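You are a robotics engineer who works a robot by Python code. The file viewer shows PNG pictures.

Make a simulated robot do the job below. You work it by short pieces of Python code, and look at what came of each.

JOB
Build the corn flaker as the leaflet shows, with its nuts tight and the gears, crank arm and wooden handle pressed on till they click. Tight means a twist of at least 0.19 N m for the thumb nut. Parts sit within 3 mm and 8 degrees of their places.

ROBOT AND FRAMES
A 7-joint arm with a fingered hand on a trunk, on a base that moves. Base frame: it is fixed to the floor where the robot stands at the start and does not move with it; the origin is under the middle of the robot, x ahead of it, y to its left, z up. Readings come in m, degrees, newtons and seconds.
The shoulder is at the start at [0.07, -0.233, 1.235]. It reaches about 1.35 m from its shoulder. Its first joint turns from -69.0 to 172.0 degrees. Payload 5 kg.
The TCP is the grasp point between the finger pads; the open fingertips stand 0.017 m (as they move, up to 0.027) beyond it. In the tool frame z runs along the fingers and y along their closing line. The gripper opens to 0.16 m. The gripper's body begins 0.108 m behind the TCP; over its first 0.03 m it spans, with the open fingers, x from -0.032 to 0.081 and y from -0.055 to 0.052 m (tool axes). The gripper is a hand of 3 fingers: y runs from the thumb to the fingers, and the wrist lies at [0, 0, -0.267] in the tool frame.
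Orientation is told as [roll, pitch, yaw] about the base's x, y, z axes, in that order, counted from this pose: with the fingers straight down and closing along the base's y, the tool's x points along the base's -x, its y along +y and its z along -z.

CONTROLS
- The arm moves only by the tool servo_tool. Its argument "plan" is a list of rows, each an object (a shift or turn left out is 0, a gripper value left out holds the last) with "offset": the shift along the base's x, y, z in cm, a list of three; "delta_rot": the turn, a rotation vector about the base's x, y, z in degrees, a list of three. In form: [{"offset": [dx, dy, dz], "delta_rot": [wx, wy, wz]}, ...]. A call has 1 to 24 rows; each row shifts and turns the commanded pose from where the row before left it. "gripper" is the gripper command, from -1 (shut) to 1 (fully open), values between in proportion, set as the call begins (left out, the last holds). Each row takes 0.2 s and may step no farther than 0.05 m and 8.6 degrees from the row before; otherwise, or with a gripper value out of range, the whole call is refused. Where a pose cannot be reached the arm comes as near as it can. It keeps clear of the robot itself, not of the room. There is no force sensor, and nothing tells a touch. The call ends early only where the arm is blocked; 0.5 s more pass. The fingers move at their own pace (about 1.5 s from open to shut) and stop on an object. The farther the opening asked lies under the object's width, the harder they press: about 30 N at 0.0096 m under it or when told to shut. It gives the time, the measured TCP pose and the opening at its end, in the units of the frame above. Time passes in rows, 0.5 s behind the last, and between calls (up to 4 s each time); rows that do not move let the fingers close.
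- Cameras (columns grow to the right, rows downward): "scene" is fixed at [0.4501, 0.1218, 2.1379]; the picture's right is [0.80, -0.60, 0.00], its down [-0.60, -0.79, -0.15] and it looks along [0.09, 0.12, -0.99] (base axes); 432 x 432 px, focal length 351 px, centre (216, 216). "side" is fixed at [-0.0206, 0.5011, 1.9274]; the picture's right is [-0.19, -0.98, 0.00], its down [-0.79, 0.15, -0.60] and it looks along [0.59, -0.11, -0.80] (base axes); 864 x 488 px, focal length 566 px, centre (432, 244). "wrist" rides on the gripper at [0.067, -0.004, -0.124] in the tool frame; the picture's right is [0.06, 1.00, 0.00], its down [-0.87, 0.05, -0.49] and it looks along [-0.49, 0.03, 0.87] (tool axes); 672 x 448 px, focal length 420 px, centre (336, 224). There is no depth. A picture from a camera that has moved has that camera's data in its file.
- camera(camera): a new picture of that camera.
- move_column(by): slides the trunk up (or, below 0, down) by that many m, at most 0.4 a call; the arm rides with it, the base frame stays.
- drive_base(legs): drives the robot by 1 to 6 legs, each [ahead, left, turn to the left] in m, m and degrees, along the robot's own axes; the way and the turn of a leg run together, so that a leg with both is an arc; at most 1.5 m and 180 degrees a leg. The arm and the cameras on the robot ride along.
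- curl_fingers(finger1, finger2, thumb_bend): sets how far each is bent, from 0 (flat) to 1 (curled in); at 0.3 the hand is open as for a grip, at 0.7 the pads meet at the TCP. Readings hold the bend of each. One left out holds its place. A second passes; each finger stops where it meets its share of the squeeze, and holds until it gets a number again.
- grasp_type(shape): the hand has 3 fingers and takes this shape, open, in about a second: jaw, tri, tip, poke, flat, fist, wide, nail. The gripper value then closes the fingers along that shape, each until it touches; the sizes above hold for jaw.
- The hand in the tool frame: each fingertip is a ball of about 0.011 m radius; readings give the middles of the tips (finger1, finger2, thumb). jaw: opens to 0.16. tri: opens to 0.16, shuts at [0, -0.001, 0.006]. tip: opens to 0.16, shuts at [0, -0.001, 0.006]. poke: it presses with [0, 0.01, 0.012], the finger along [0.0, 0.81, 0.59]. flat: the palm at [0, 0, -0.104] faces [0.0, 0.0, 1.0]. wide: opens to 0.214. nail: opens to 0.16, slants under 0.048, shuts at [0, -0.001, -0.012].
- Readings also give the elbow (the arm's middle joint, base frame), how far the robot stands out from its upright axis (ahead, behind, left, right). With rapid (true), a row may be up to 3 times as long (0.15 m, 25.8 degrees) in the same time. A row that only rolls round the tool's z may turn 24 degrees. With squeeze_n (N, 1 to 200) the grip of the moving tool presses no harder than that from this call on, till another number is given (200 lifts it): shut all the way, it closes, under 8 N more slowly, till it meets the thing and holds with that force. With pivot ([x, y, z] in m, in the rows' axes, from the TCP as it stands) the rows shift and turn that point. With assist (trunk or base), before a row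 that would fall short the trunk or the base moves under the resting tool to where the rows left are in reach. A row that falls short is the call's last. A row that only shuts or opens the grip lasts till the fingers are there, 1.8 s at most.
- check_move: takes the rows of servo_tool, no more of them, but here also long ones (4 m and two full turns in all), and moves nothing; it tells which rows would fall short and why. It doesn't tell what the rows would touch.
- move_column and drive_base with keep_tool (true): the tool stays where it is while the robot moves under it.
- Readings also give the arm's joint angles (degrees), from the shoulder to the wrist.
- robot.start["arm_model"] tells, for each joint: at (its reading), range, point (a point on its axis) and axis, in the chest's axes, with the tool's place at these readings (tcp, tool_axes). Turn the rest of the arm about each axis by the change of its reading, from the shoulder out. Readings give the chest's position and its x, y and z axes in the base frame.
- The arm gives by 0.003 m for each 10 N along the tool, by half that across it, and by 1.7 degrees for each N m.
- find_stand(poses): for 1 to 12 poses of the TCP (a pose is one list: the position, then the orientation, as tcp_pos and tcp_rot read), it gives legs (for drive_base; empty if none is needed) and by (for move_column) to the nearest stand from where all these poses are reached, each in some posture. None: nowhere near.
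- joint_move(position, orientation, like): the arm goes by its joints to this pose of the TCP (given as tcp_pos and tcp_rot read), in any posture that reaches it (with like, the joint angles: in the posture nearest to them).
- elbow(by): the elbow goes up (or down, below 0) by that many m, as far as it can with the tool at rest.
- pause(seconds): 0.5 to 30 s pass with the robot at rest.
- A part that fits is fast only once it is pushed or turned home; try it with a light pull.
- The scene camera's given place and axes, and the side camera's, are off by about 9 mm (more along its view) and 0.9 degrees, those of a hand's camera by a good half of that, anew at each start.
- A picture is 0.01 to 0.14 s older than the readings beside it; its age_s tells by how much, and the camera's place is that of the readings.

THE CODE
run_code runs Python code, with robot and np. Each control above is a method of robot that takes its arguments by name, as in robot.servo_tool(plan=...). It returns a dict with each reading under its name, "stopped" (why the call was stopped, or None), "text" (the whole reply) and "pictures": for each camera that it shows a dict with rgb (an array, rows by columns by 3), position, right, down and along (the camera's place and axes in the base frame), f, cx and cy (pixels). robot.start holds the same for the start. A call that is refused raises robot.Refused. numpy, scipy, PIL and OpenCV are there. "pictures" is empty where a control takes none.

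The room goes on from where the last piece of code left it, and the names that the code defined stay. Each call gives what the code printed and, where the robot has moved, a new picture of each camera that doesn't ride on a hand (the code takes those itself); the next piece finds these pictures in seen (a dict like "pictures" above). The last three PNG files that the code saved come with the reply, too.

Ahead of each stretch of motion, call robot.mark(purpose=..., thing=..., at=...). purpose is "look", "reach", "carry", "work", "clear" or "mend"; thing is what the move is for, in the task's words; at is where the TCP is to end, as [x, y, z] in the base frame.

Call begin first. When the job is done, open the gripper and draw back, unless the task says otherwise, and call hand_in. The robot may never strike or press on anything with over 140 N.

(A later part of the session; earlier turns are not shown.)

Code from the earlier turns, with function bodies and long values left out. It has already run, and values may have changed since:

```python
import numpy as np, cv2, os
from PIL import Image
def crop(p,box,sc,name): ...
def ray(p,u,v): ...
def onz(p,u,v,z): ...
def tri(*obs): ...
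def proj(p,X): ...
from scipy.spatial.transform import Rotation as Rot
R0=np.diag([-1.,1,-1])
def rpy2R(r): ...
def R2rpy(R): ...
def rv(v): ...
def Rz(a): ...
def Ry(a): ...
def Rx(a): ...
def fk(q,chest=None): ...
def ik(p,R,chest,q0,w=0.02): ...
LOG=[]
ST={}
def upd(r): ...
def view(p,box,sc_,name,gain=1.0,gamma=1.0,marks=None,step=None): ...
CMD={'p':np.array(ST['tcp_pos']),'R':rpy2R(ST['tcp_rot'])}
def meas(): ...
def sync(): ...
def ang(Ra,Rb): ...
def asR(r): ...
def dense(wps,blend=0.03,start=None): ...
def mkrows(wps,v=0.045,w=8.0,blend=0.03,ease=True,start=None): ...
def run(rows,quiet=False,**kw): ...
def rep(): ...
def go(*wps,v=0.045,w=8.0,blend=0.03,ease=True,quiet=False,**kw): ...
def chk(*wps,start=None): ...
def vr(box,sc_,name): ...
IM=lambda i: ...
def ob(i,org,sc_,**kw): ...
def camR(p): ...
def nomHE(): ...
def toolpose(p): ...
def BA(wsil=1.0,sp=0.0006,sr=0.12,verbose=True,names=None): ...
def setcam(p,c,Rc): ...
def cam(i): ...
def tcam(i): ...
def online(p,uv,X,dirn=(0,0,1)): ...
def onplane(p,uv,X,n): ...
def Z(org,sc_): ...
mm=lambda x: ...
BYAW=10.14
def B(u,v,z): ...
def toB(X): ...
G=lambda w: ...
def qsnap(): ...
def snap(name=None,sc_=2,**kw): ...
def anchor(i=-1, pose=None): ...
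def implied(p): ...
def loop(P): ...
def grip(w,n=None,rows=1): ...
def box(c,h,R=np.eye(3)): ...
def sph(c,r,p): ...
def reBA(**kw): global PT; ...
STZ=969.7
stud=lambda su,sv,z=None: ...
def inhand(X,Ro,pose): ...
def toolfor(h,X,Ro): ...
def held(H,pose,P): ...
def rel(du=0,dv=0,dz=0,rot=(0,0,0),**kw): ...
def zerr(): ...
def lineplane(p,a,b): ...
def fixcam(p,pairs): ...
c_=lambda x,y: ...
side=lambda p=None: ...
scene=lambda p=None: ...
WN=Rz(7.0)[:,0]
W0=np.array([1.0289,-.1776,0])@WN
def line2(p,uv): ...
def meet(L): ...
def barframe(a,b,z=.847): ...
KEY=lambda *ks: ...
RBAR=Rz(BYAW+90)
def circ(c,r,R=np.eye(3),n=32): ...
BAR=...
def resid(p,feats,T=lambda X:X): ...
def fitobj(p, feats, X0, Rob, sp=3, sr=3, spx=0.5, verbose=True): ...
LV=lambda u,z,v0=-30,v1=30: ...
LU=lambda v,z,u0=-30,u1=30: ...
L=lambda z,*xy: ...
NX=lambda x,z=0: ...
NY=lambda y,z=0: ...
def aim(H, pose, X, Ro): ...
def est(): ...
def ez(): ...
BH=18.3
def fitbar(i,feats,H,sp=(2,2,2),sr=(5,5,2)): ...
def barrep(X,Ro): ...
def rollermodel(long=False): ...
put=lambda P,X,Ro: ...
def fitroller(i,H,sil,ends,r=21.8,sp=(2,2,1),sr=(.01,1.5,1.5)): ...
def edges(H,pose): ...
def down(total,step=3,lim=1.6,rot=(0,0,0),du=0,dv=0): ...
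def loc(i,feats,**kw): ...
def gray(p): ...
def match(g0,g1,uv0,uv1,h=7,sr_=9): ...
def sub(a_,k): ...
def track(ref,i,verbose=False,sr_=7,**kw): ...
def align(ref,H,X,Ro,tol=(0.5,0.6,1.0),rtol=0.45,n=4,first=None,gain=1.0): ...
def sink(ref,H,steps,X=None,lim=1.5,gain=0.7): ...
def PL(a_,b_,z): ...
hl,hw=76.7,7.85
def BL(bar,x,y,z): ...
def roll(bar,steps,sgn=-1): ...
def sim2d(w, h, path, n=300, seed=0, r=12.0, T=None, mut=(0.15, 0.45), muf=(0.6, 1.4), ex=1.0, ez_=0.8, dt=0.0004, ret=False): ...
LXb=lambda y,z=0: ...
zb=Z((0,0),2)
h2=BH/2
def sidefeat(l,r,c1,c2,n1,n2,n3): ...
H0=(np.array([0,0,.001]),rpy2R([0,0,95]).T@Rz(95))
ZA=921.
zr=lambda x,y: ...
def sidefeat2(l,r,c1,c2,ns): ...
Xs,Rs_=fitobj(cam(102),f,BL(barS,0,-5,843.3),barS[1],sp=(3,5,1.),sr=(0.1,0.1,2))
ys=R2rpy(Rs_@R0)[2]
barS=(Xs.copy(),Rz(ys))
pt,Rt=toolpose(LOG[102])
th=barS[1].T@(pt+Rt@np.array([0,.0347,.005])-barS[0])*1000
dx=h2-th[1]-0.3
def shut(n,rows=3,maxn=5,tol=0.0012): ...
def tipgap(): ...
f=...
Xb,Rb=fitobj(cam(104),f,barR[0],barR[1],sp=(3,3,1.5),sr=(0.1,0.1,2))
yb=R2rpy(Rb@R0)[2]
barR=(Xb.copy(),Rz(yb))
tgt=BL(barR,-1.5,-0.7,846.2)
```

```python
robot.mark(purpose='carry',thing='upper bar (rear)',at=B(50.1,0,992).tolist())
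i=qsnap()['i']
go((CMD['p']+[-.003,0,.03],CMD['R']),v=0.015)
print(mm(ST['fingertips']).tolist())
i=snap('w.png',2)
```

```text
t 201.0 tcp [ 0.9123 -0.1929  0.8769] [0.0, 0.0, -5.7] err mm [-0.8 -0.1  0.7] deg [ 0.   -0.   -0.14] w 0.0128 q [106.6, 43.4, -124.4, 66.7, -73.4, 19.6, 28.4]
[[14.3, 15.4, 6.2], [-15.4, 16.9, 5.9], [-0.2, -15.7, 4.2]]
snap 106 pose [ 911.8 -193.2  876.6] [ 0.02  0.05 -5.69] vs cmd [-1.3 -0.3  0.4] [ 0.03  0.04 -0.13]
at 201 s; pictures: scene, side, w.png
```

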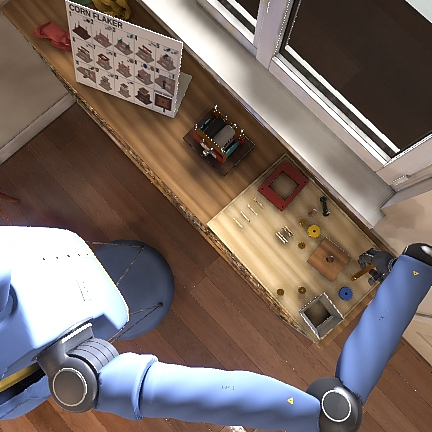

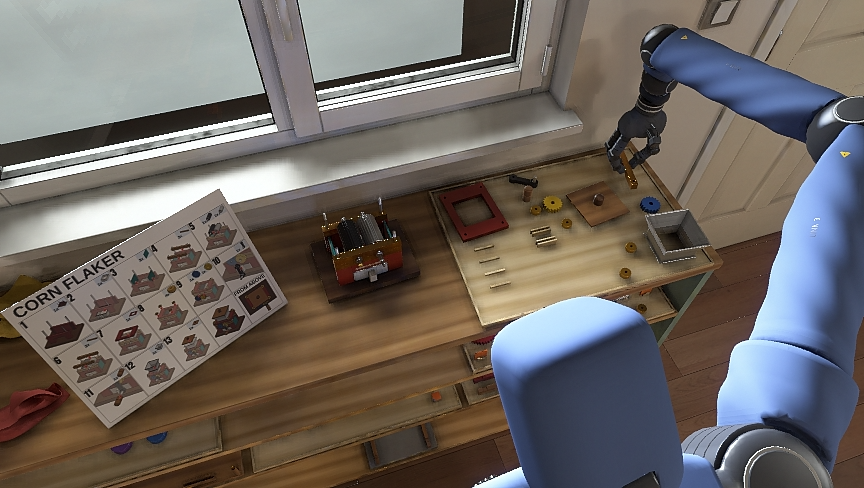

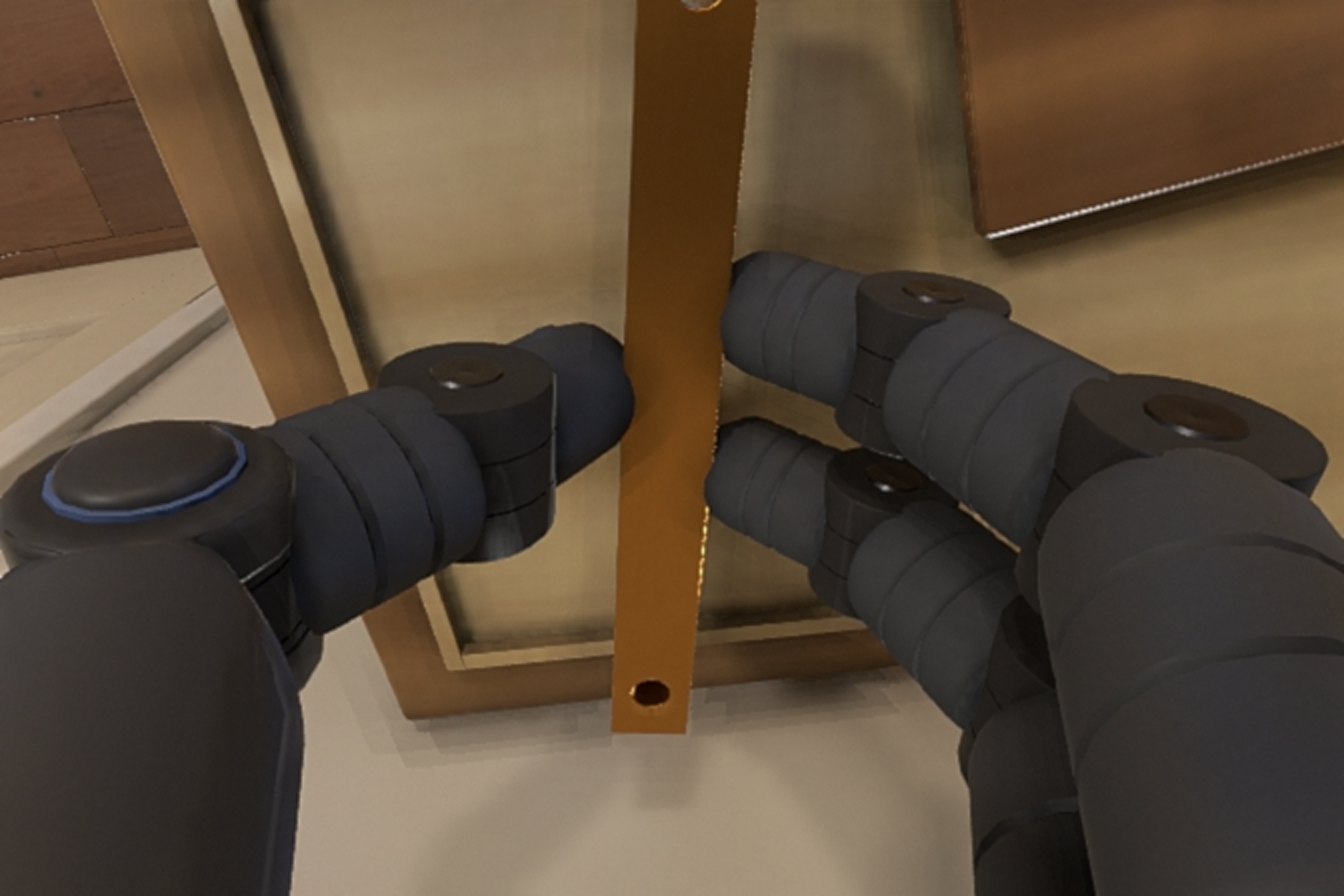

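```python
f106=[(LXb(-hw),[zb(637,5),zb(629,200),zb(625,310),zb(616,560)]),(LXb(hw),[zb(758,5),zb(738,200),zb(719,400),zb(698,600)]),((hl,-hw,0),zb(611,732)),((hl,hw,0),zb(686,734)),((64.4,0,0),zb(650,693)),((-60.6,0,0),zb(699,11))]
ps=toolpose(LOG[106])
Xh,Rh=fitobj(cam(106),f106,ps[0]+ps[1]@np.array([-.002,.001,.001]),ps[1]@H0[1],sp=(3,3,1.5),sr=(2,1,2));H=inhand(Xh,Rh,ps);print(mm(H[0]),Rot.from_matrix(H0[1].T@H[1]).as_rotvec(degrees=True))
H=(H[0],H0[1]@rv(Rot.from_matrix(H0[1].T@H[1]).as_rotvec(degrees=True)*[0,1,1]))
RBAR2=Rz(BYAW-90)
Xt=B(50.1,0,STZ+BH+5)
pT,RT=toolfor(H,Xt,RBAR2);print(mm(pT),R2rpy(RT),'d',(pT@WN-W0))
anchor(106)
wps=[(np.array([.87,-.15,.95]),-15),(B(30,-170,1015),RT),(pT+[0,0,.018],RT),(pT,RT)]
chk(*wps)
go(*wps,v=0.04,blend=0.04)
M=[np.array(LV(-57.95,939.1,-76,76)),np.array(LV(-42.25,939.1,-76,76)),np.array(LV(85,840.4,-109,109)),np.array(LU(-23,ZA,-95.8,70)),np.array(LU(23,ZA,-76.8,70))]+[stud(a_,b_) for a_ in(-1,1) for b_ in(-1,1)]
i=snap('w.png',2,marks=M)
```

```text
fit corr [ 0.2  -0.12  1.22 -0.77  1.35  0.13] res [-0.1  0.4  0.5  0.5  0.1  0.2 -0.4 -0.  -0.1  0.1 -0.8  0.3  0.2 -0.3 -0.9 -0.1]
[-2.2  0.9 -0.2] [-0.7708  1.3474  0.134 ]
[820.1 521.9 992.7] [  0.0016  -1.3474 -79.994 ] d -0.1220333561410949
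every row is in reach
fingertips at the last pose, as now bent (base frame): [[0.833, 0.54, 0.986], [0.84, 0.511, 0.986], [0.805, 0.52, 0.988]]
t 205.7 tcp [0.8216 0.5241 0.9935] [-0.1, -1.4, -79.9] err mm [1.5 2.2 0.8] deg [-0.07  0.09  0.09] w 0.0128 q [114.4, -1.9, -115.0, 76.6, -72.0, 28.8, 157.4]
snap 107 pose [820.8 524.  993.8] [ -0.14  -1.41 -79.92] vs cmd [0.8 2.1 1.1] [-0.08  0.13  0.07]
at 206 s; pictures: scene, side, w.png
```

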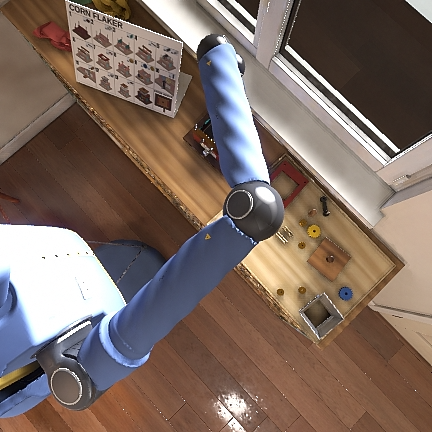

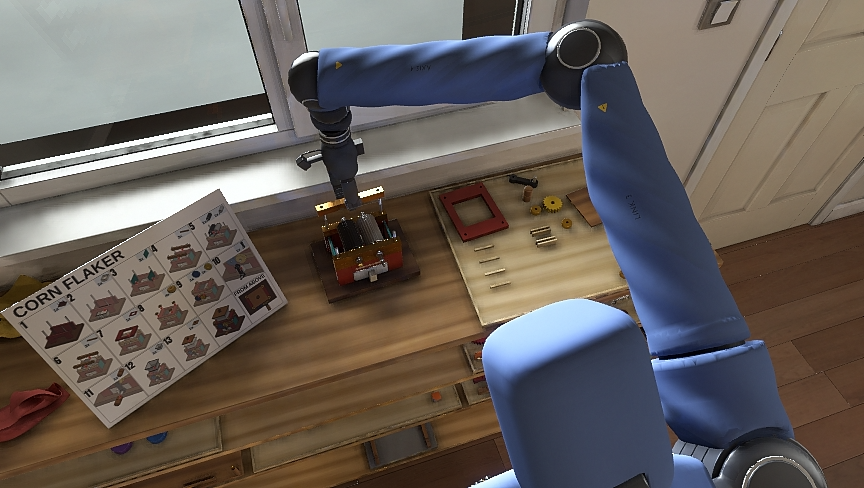

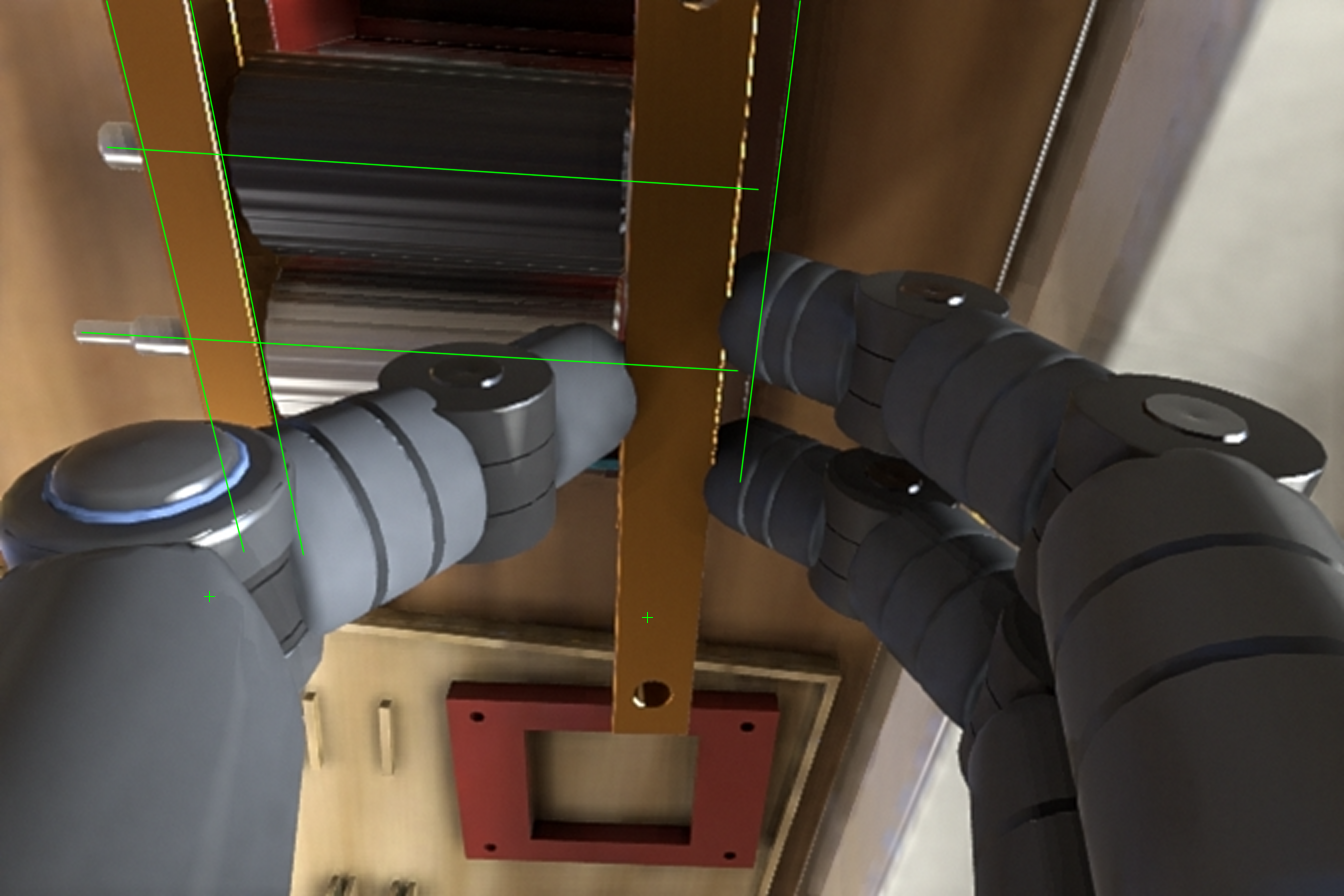

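```python
a=view(cam(107),(20,0,180,220),5,None,gamma=0.7);b=view(cam(107),(290,0,450,220),5,None,gamma=0.6)
Image.fromarray(np.hstack([a,b])).save('a.png')
view(cam(107),(200,280,420,448),6,'b.png',gamma=0.8);
```

```text
at 206 s; pictures: a.png, b.png
```

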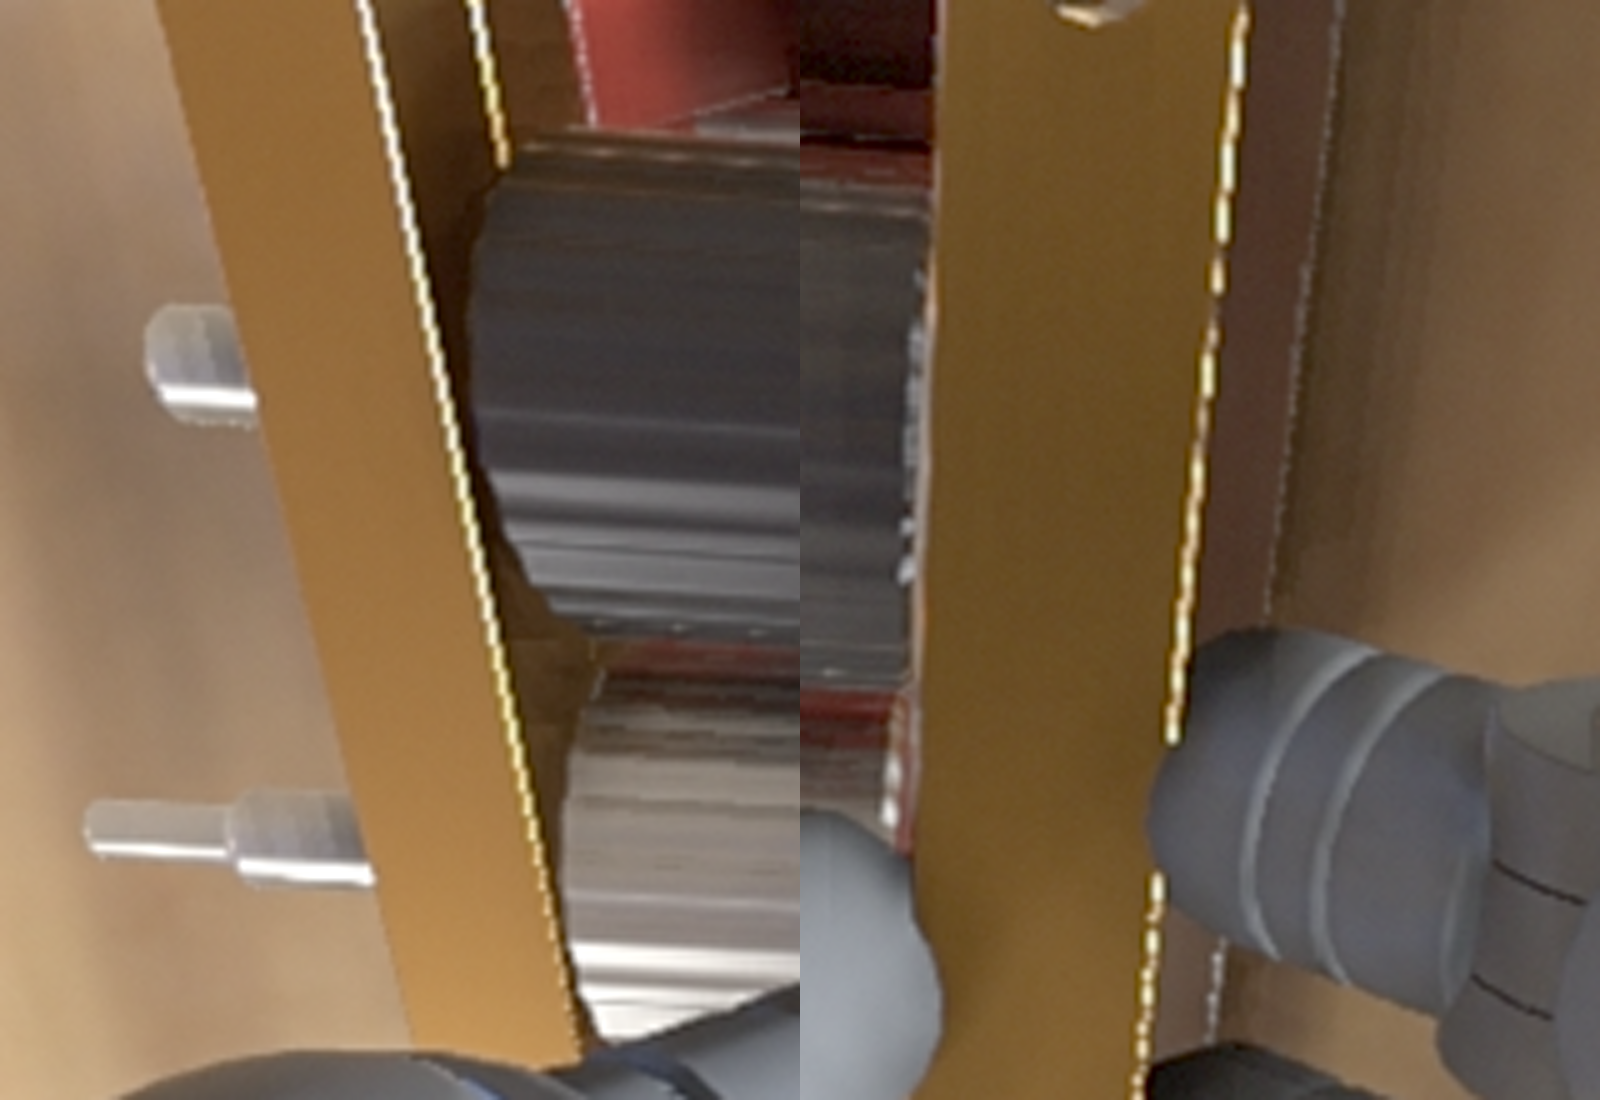

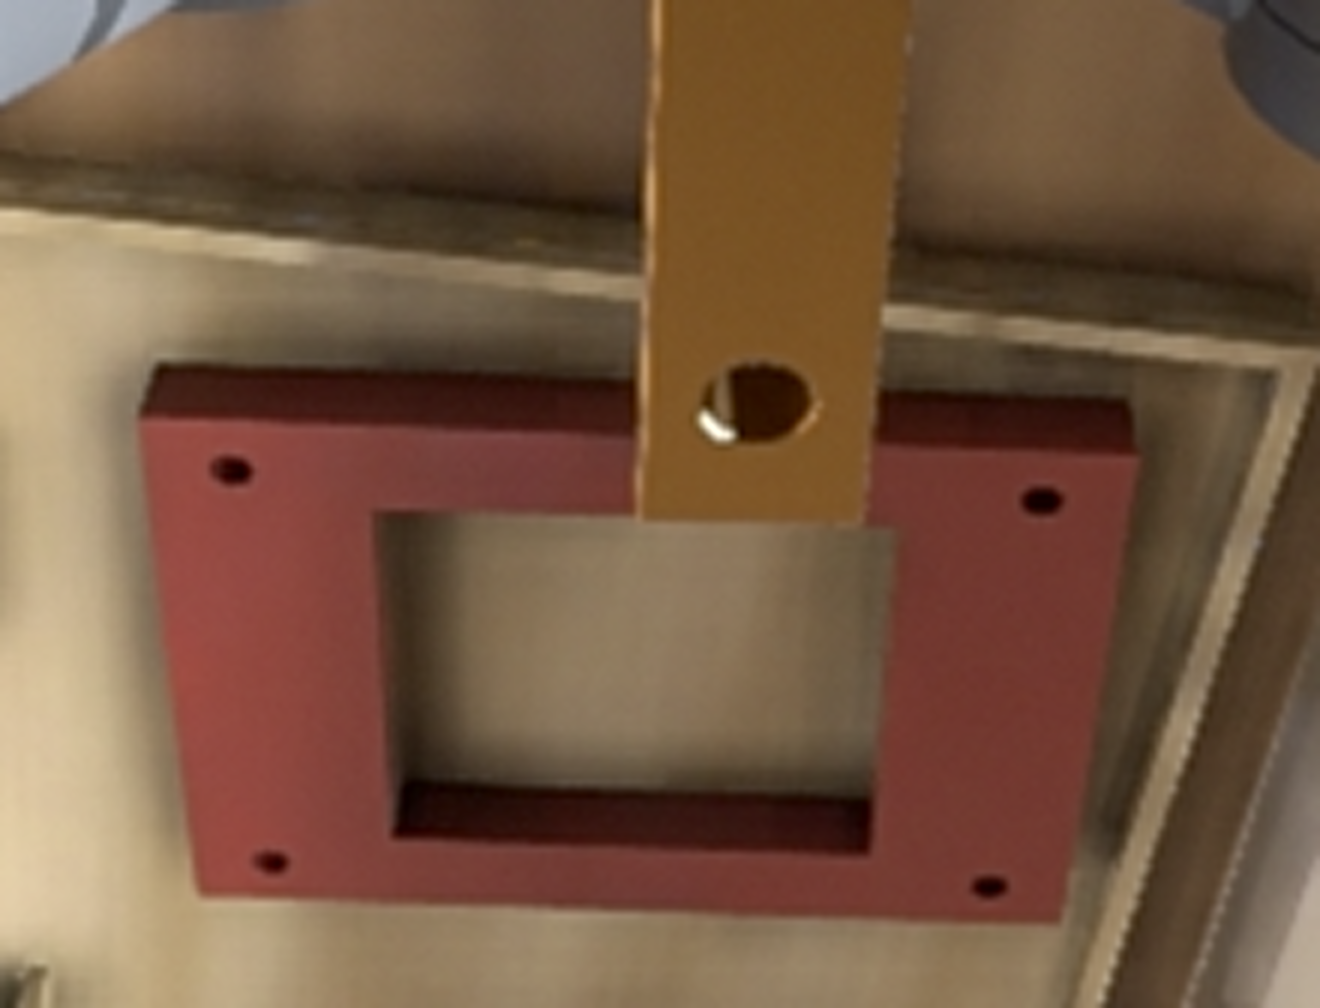

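```python
zl=Z((20,0),5);zr=lambda x,y:Z((290,0),5)(x-800,y);z6=Z((200,280),6)
F=[(LV(-57.95,939.1),[zl(158,5),zl(228,290),zl(300,570),zl(410,1030)]),(LV(-42.6,939.1),[zl(365,10),zl(432,380),zl(490,650),zl(572,1030)]),(LU(23,ZA),zl(200,364)),(LU(-23,ZA),[zl(150,832),zl(310,836)]),(LV(85,840.4),[zr(1340,10),zr(1300,300),zr(1270,600)])]
ps=loc(107,F)
f107=[(LXb(-hw),[zr(937,20),zr(925,500),zr(917,780),z6(648,60),z6(640,350)]),(LXb(hw),[zr(1248,20),zr(1200,480),zr(1160,900),z6(908,60),z6(882,300)]),((hl,-hw,0),z6(636,519)),((hl,hw,0),z6(864,522)),((64.4,0,0),z6(759,403)),((-60.6,0,0),zr(1097,27))]
Xh,Rh=fitobj(cam(107),f107,ps[0]+ps[1]@H[0],ps[1]@H[1],sp=(2,2,1.5),sr=(2,1,2));H=inhand(Xh,Rh,ps);print(mm(H[0]),Rot.from_matrix(H0[1].T@H[1]).as_rotvec(degrees=True))
barrep(Xh,Rh)
print(aim(H,ps,B(50.1,0,STZ+BH+3),RBAR2))
```

```text
loc 107 corr [ 1.07 -0.17  0.28  0.09 -0.03  0.09] res [ 0.3  0.1  0.5 -0.4  0.6 -1.2 -0.7  0.1 -0.1  0.6 -0.5 -0.  -0.8  0.6]
fit corr [-0.15  0.17  1.33 -1.3   0.79  0.19] res [ 0.6 -0.1 -0.3  0.8  0.6 -0.   0.4 -0.  -0.4 -0.1  0.4  0.1 -0.8  0.4 -0.3 -0.3 -0.7 -0.1]
[-2.1  1.1 -1.6] [-1.301   2.134   0.3364]
holes top [[52.1, 66.1, 996.6], [52.8, -62.7, 994.7]] bottom [[51.6, 66.4, 978.3], [52.4, -62.4, 976.4]] rot [  -2.2     1.27 -179.63]
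(array([-2.2864, -1.7542, -4.7073]), array([-0.8127, -1.4044, -0.3518]))
at 206 s; pictures: none, as the robot has not moved
```

```python
f103=[(LXb(-hw),[zb(744,5),zb(718,250),zb(695,470),zb(676,660)]),(LXb(hw),[zb(863,5),zb(829,200),zb(797,400),zb(763,600)]),((hl,-hw,0),zb(671,718)),((hl,hw,0),zb(744,723)),((64.4,0,0),zb(712,681)),((-60.6,0,0),zb(805,9))]
f104=[(LXb(-hw),[zb(641,5),zb(633,200),zb(629,310),zb(619,560)]),(LXb(hw),[zb(739,5),zb(722,200),zb(704,400),zb(687,600)]),((hl,-hw,0),zb(616,645)),((hl,hw,0),zb(681,648)),((64.4,0,0),zb(650,609)),((-60.6,0,0),zb(689,21))]
for k,f in((103,f103),(104,f104)):
    X_,R_=fitobj(cam(k),f,barR[0],barR[1],sp=(3,3,3),sr=(3,3,2));print(mm(X_))
for prior in (0.0,0.7):
    Xh,Rh=fitobj(cam(107),f107,ps[0]+ps[1]@np.array([-.002,.001,.002]),ps[1]@H0[1]@rv([0,prior,0]),sp=(2,2,2),sr=(2,0.1,2));H=inhand(Xh,Rh,ps);print(mm(H[0]),Rot.from_matrix(H0[1].T@H[1]).as_rotvec(degrees=True))
    barrep(Xh,Rh)
S=side(seen['side'])
a=view(S,(300,170,420,290),8,'a.png',gamma=0.7,marks=put(BAR[:3],Xh,Rh)+put(BAR[:3],B(-50.1,0,939.1),RBAR))
```

```text
fit corr [0.04 0.25 1.92 1.04 1.56 0.22] res [-0.   0.3  0.5  0.2  0.   0.7 -0.1  0.1 -0.3  0.2 -0.7  0.   0.  -0.4 -1.1 -0.1]
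[ 917.7 -192.1  847.1]
fit corr [-0.15 -0.04  2.05  0.16  1.55  0.03] res [-0.2  0.2  0.1  0.4  0.2 -0.2 -0.3 -1.   0.3  0.1 -0.2  0.1  0.5 -0.1  0.  -0. ]
[ 917.5 -192.3  847.3]
fit corr [ 0.22  0.15  0.92 -0.59  0.09  0.23] res [ 1.9  0.9  0.5  1.1  0.7 -1.  -0.4 -0.5 -0.6 -0.2  0.3  0.4 -0.9  1.1 -0.3 -0.6 -0.5 -0.3]
[-2.2  1.2  1.1] [-0.5861  0.0868  0.2308]
holes top [[52.2, 65.9, 991.6], [52.8, -62.9, 994.4]] bottom [[52.0, 65.5, 973.3], [52.6, -63.2, 976.1]] rot [  -1.08   -1.94 -179.73]
fit corr [ 0.16  0.12  1.78 -0.81  0.07  0.26] res [ 1.5  0.6  0.2  1.   0.7 -0.7 -0.1 -0.4 -0.5 -0.1  0.4  0.3 -0.8  0.9 -0.3 -0.5 -0.6 -0.2]
[-2.2  1.1  0.2] [-0.8095  0.7663  0.2641]
holes top [[52.2, 66.0, 993.3], [52.8, -62.8, 994.5]] bottom [[51.9, 65.8, 975.0], [52.5, -63.0, 976.2]] rot [  -1.43   -0.87 -179.71]
at 206 s; pictures: a.png
```

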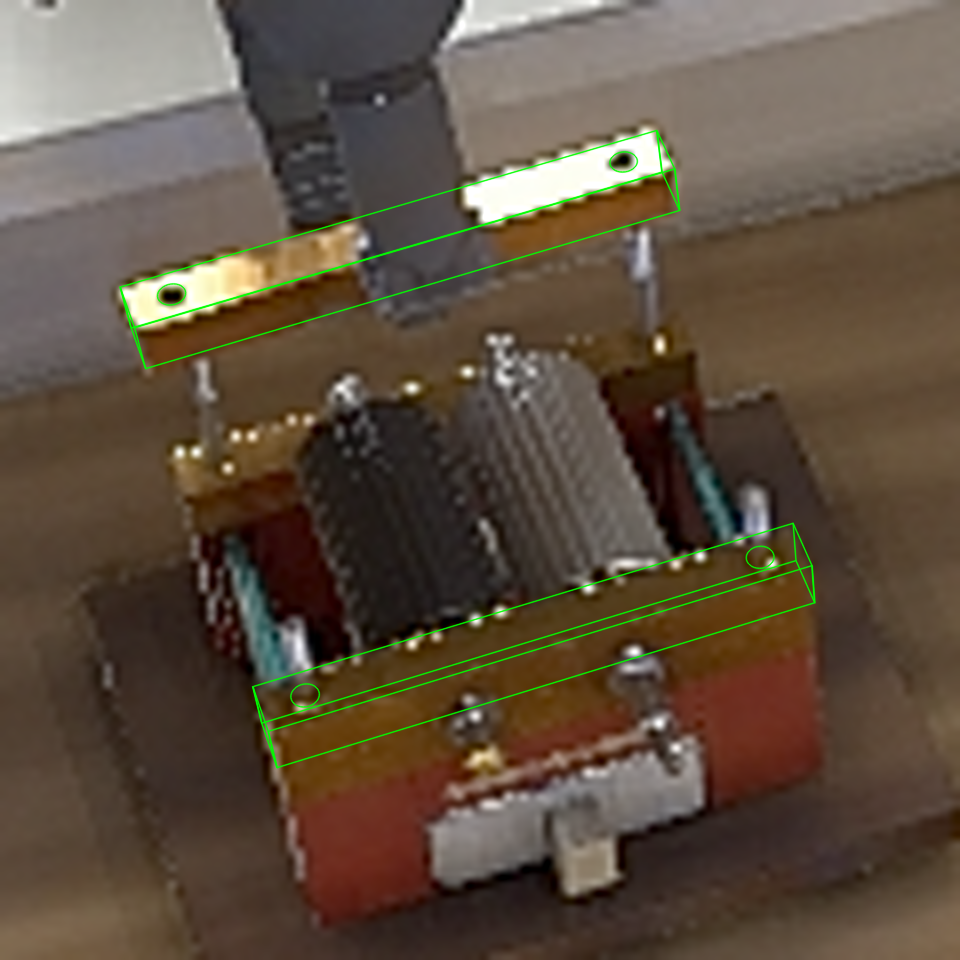

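```python
H=(H[0],H[1]@Rx(0.5))
anchor(pose=ps)
Xt=B(50.1,0,STZ+BH+3)
ref,ps=align(107,H,Xt,RBAR2,tol=(0.5,0.6,1.5),rtol=0.55,n=2,gain=0.9)
ref,ps,ok=sink(ref,H,[6,5],X=Xt)
print(ok);view(cam(ref),(0,0,672,448),2,'w.png');
```

```text
off [-2.39 -1.59 -2.87] [ 0.55 -0.41 -0.29]
  off [ 0.43 -0.29 -1.39] [ 0.2  -0.02 -0.12]
  sunk 6 lag 1.1 at [ 49.7  -0.1 987.5] n 11
  sunk 11 lag 0.3 at [ 49.7  -0.7 981.7] n 10
True
at 207 s; pictures: scene, side, w.png
```

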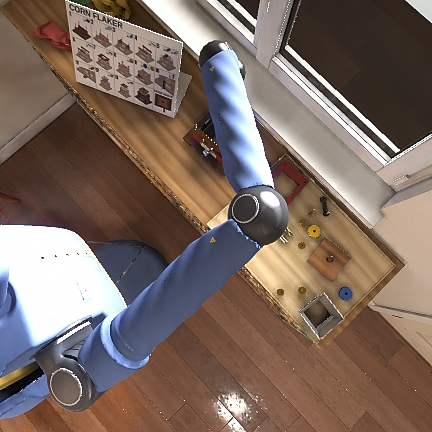

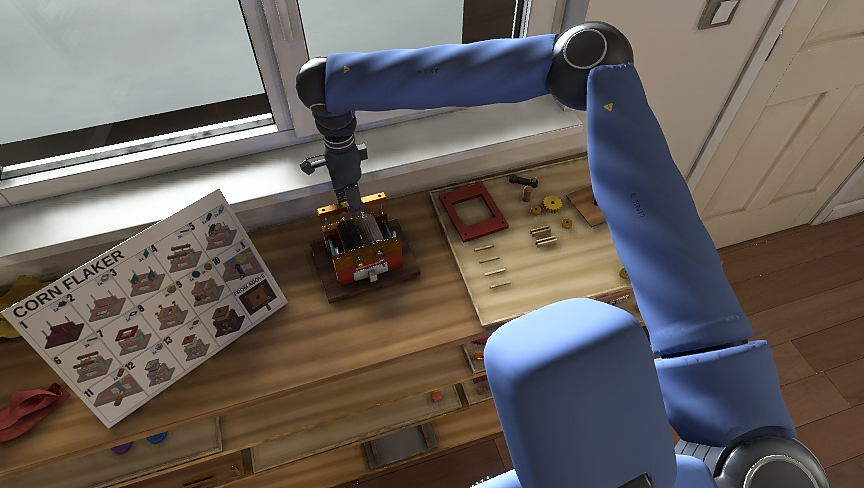

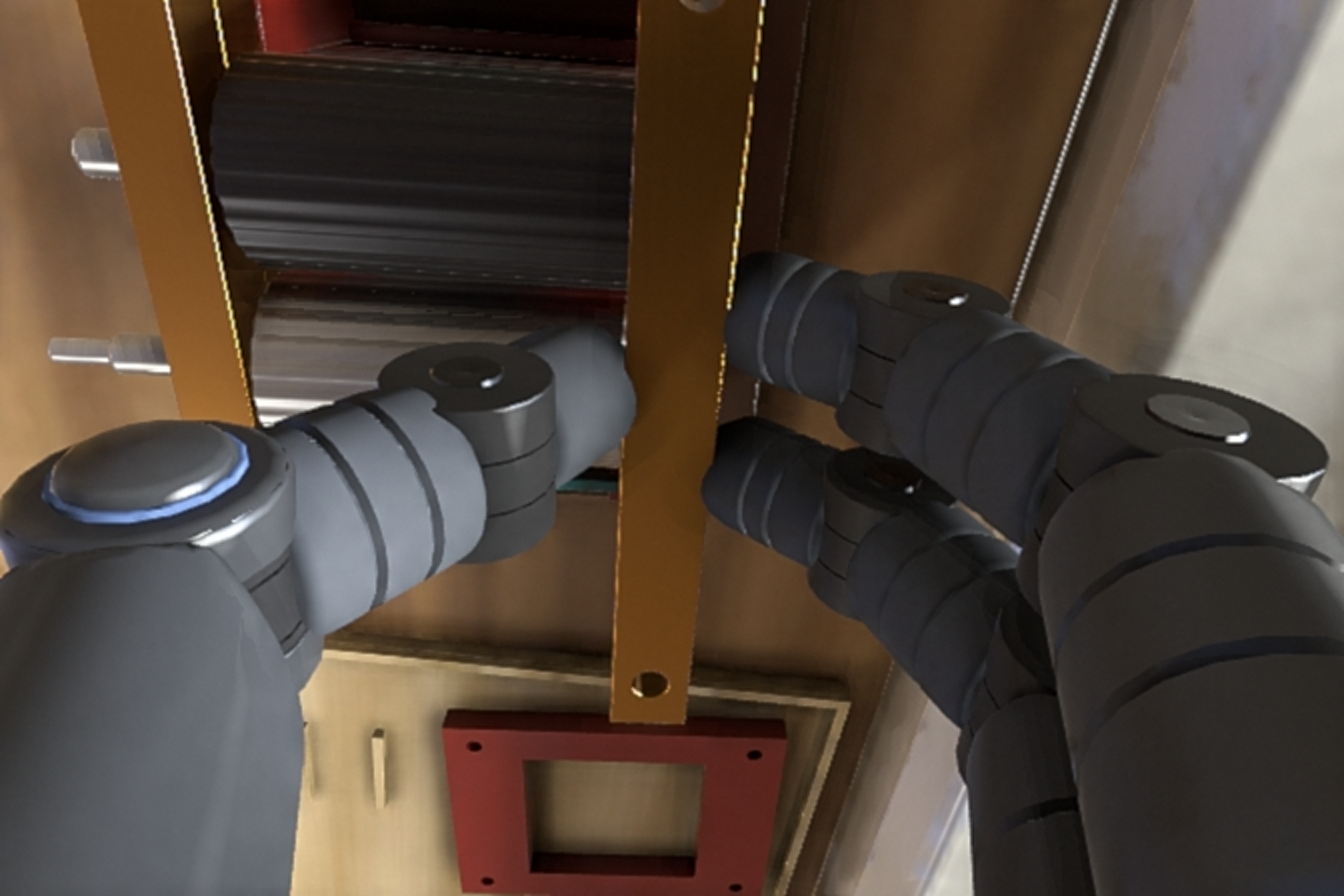

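```python
a=view(cam(ref),(310,0,400,40),14,None,gamma=0.7);b=view(cam(107),(310,0,400,40),14,None,gamma=0.7)
Image.fromarray(np.vstack([a,b])).save('a.png')
f=[(LXb(-hw),[zb(638,5),zb(630,200),zb(626,310),zb(615,560)]),(LXb(hw),[zb(767,5),zb(743,200),zb(721,400),zb(698,600)]),((hl,-hw,0),zb(611,721)),((hl,hw,0),zb(685,723)),((64.4,0,0),zb(650,685)),((-60.6,0,0),zb(702,12))]
Xh,Rh=fitobj(cam(ref),f,ps[0]+ps[1]@H[0],ps[1]@H[1],sp=(3,3,4),sr=(2,5,2))
Rh=Rh@Ry(-1.55);Xh=Xh-[0,0,.002];barrep(Xh,Rh)
S=side(seen['side'])
a=view(S,(300,170,420,290),8,'b.png',gamma=0.7,marks=put(BAR[:3],Xh,Rh)+[stud(1,1),stud(1,-1)])
```

```text
fit corr [-0.43 -0.14  3.44 -0.68  4.63 -0.3 ] res [-0.2  0.1  0.1  0.9 -0.2  0.5 -0.  -0.1 -0.1  0.  -0.7  0.2  0.1 -0.2 -0.2 -0. ]
holes top [[49.7, 64.0, 986.9], [49.4, -64.6, 979.4]] bottom [[49.5, 65.1, 968.7], [49.2, -63.5, 961.1]] rot [  1.25  -5.26 179.81]
at 207 s; pictures: a.png, b.png
```

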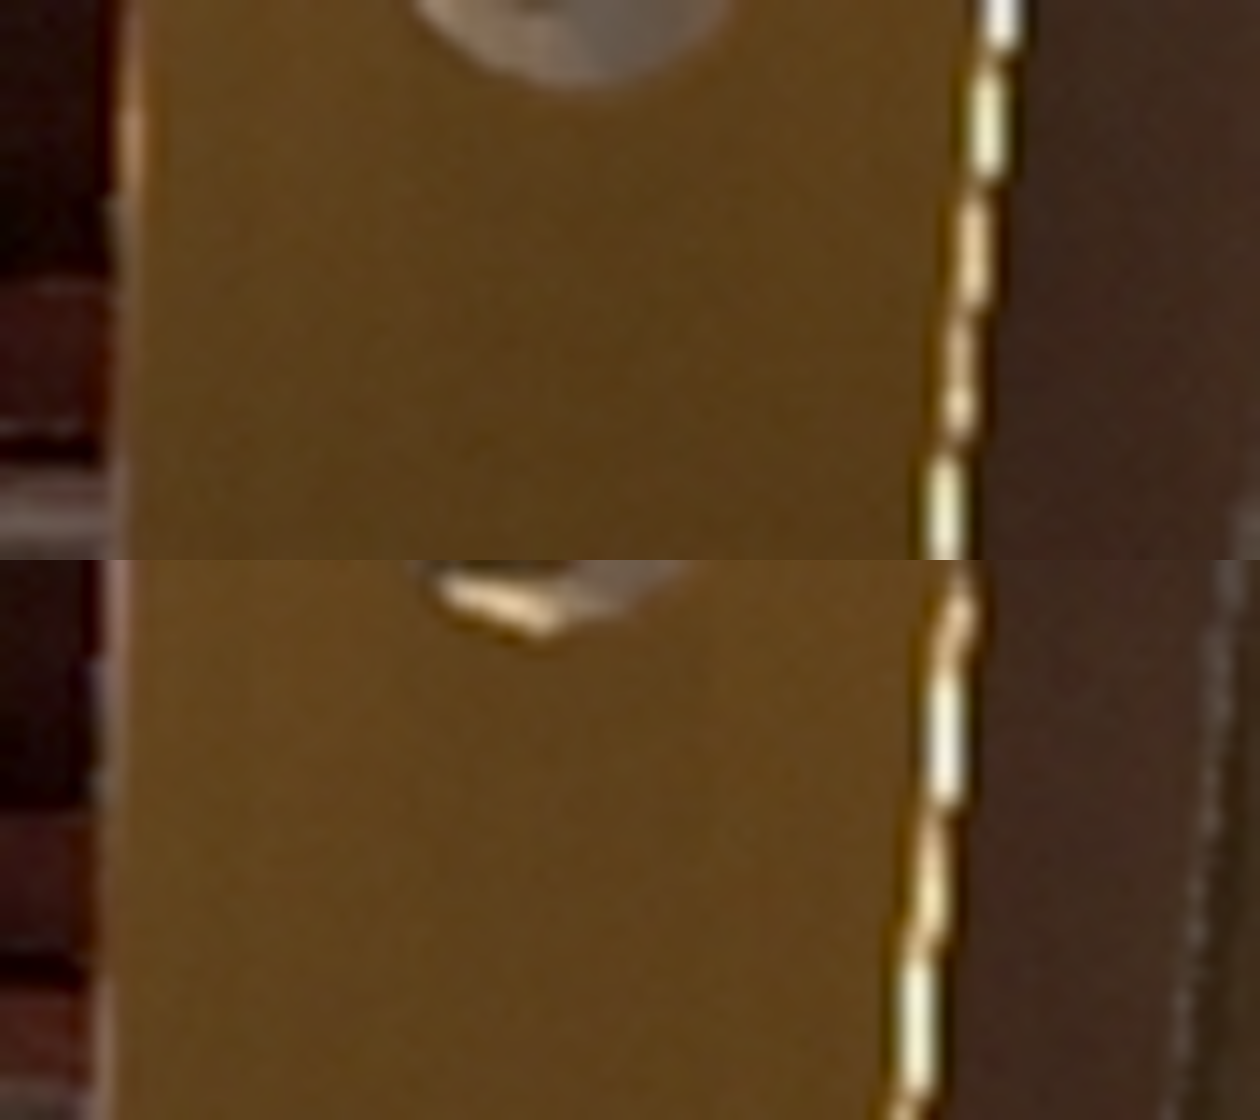

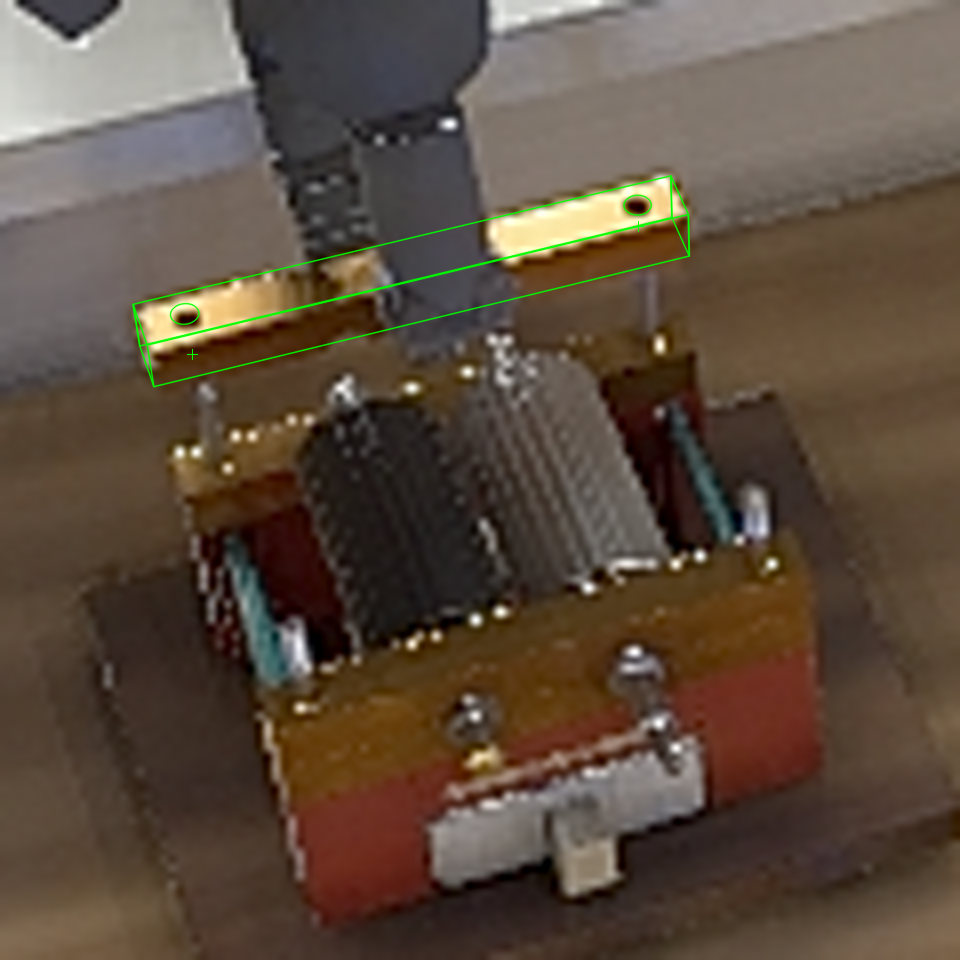

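```python
H=inhand(Xh,Rh,ps)
robot.mark(purpose='mend',thing='upper bar (rear)',at=B(50.1,0,954).tolist())
rel(0.3,0.2,3.2,rot=(-3.3,0,0),v=0.004,w=1.5,ease=False,quiet=True)
i=qsnap()['i'];ps=track(ref,i,verbose=True);ref=i
barrep(ps[0]+ps[1]@H[0],ps[1]@H[1])
view(cam(ref),(0,0,672,448),2,'w.png',marks=put(BAR[:3],ps[0]+ps[1]@H[0],ps[1]@H[1]));
```

```text
tracked 9
loc 111 corr [ 0.14  0.25  2.39  0.07 -0.08  0.02] res [ 0.6  0.8 -0.7 -0.2 -0.6  1.1  0.   0.3 -5.8]
holes top [[51.1, 65.6, 986.4], [51.0, -63.1, 986.9]] bottom [[50.9, 65.6, 968.1], [50.8, -63.2, 968.6]] rot [  1.03   0.39 179.96]
at 209 s; pictures: scene, side, w.png
```

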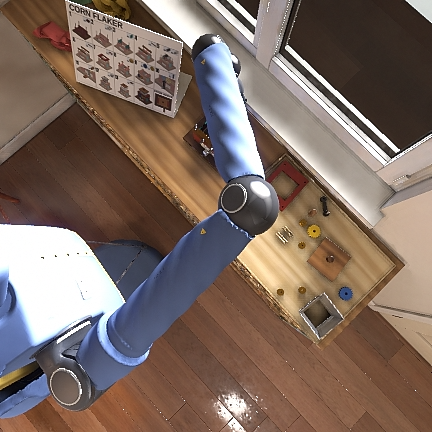

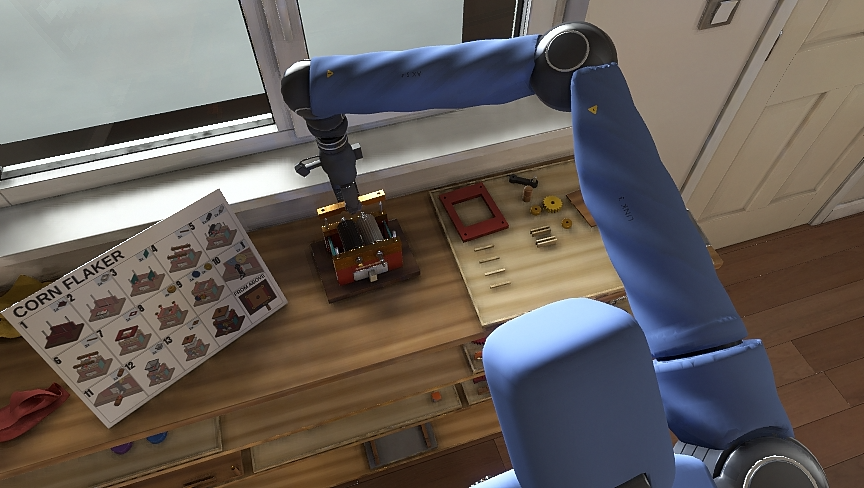

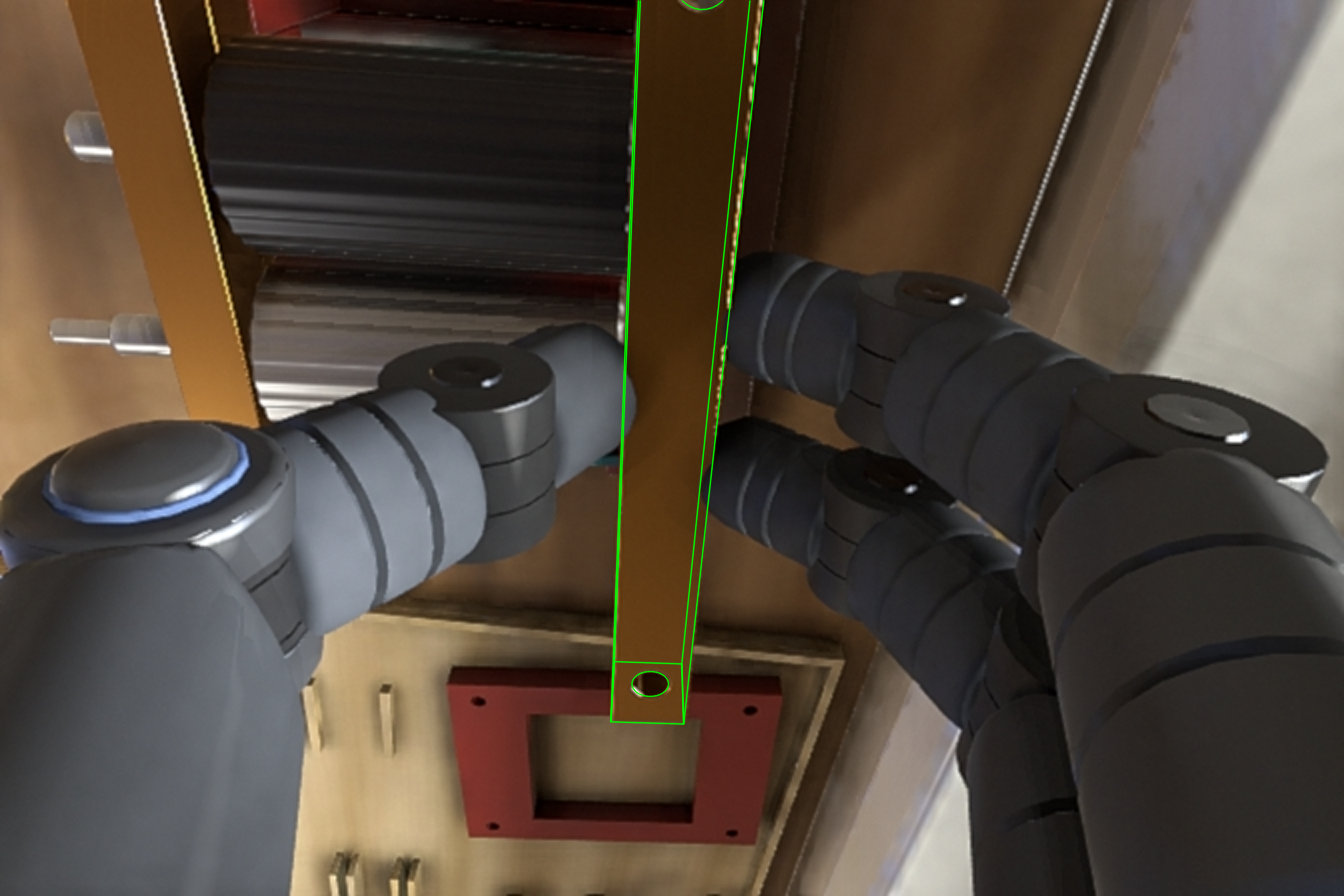

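```python
a=view(cam(ref),(20,0,180,220),5,None,gamma=0.7);b=view(cam(ref),(290,0,450,220),5,None,gamma=0.6)
Image.fromarray(np.hstack([a,b])).save('a.png')
a=view(cam(ref),(325,0,375,16),26,None,gamma=0.9,gain=2.0);b=view(cam(110),(325,0,375,16),26,None,gamma=0.9,gain=2.0)
Image.fromarray(np.vstack([a,b])).save('b.png')
print(toB(toolpose(LOG[ref])[0]),toB(CMD['p']),toB(ps[0]))
```

```text
[ 49.9   2.7 982.9] [ 49.5   2.6 984.8] [ 50.1   2.9 985.3]
at 209 s; pictures: a.png, b.png
```

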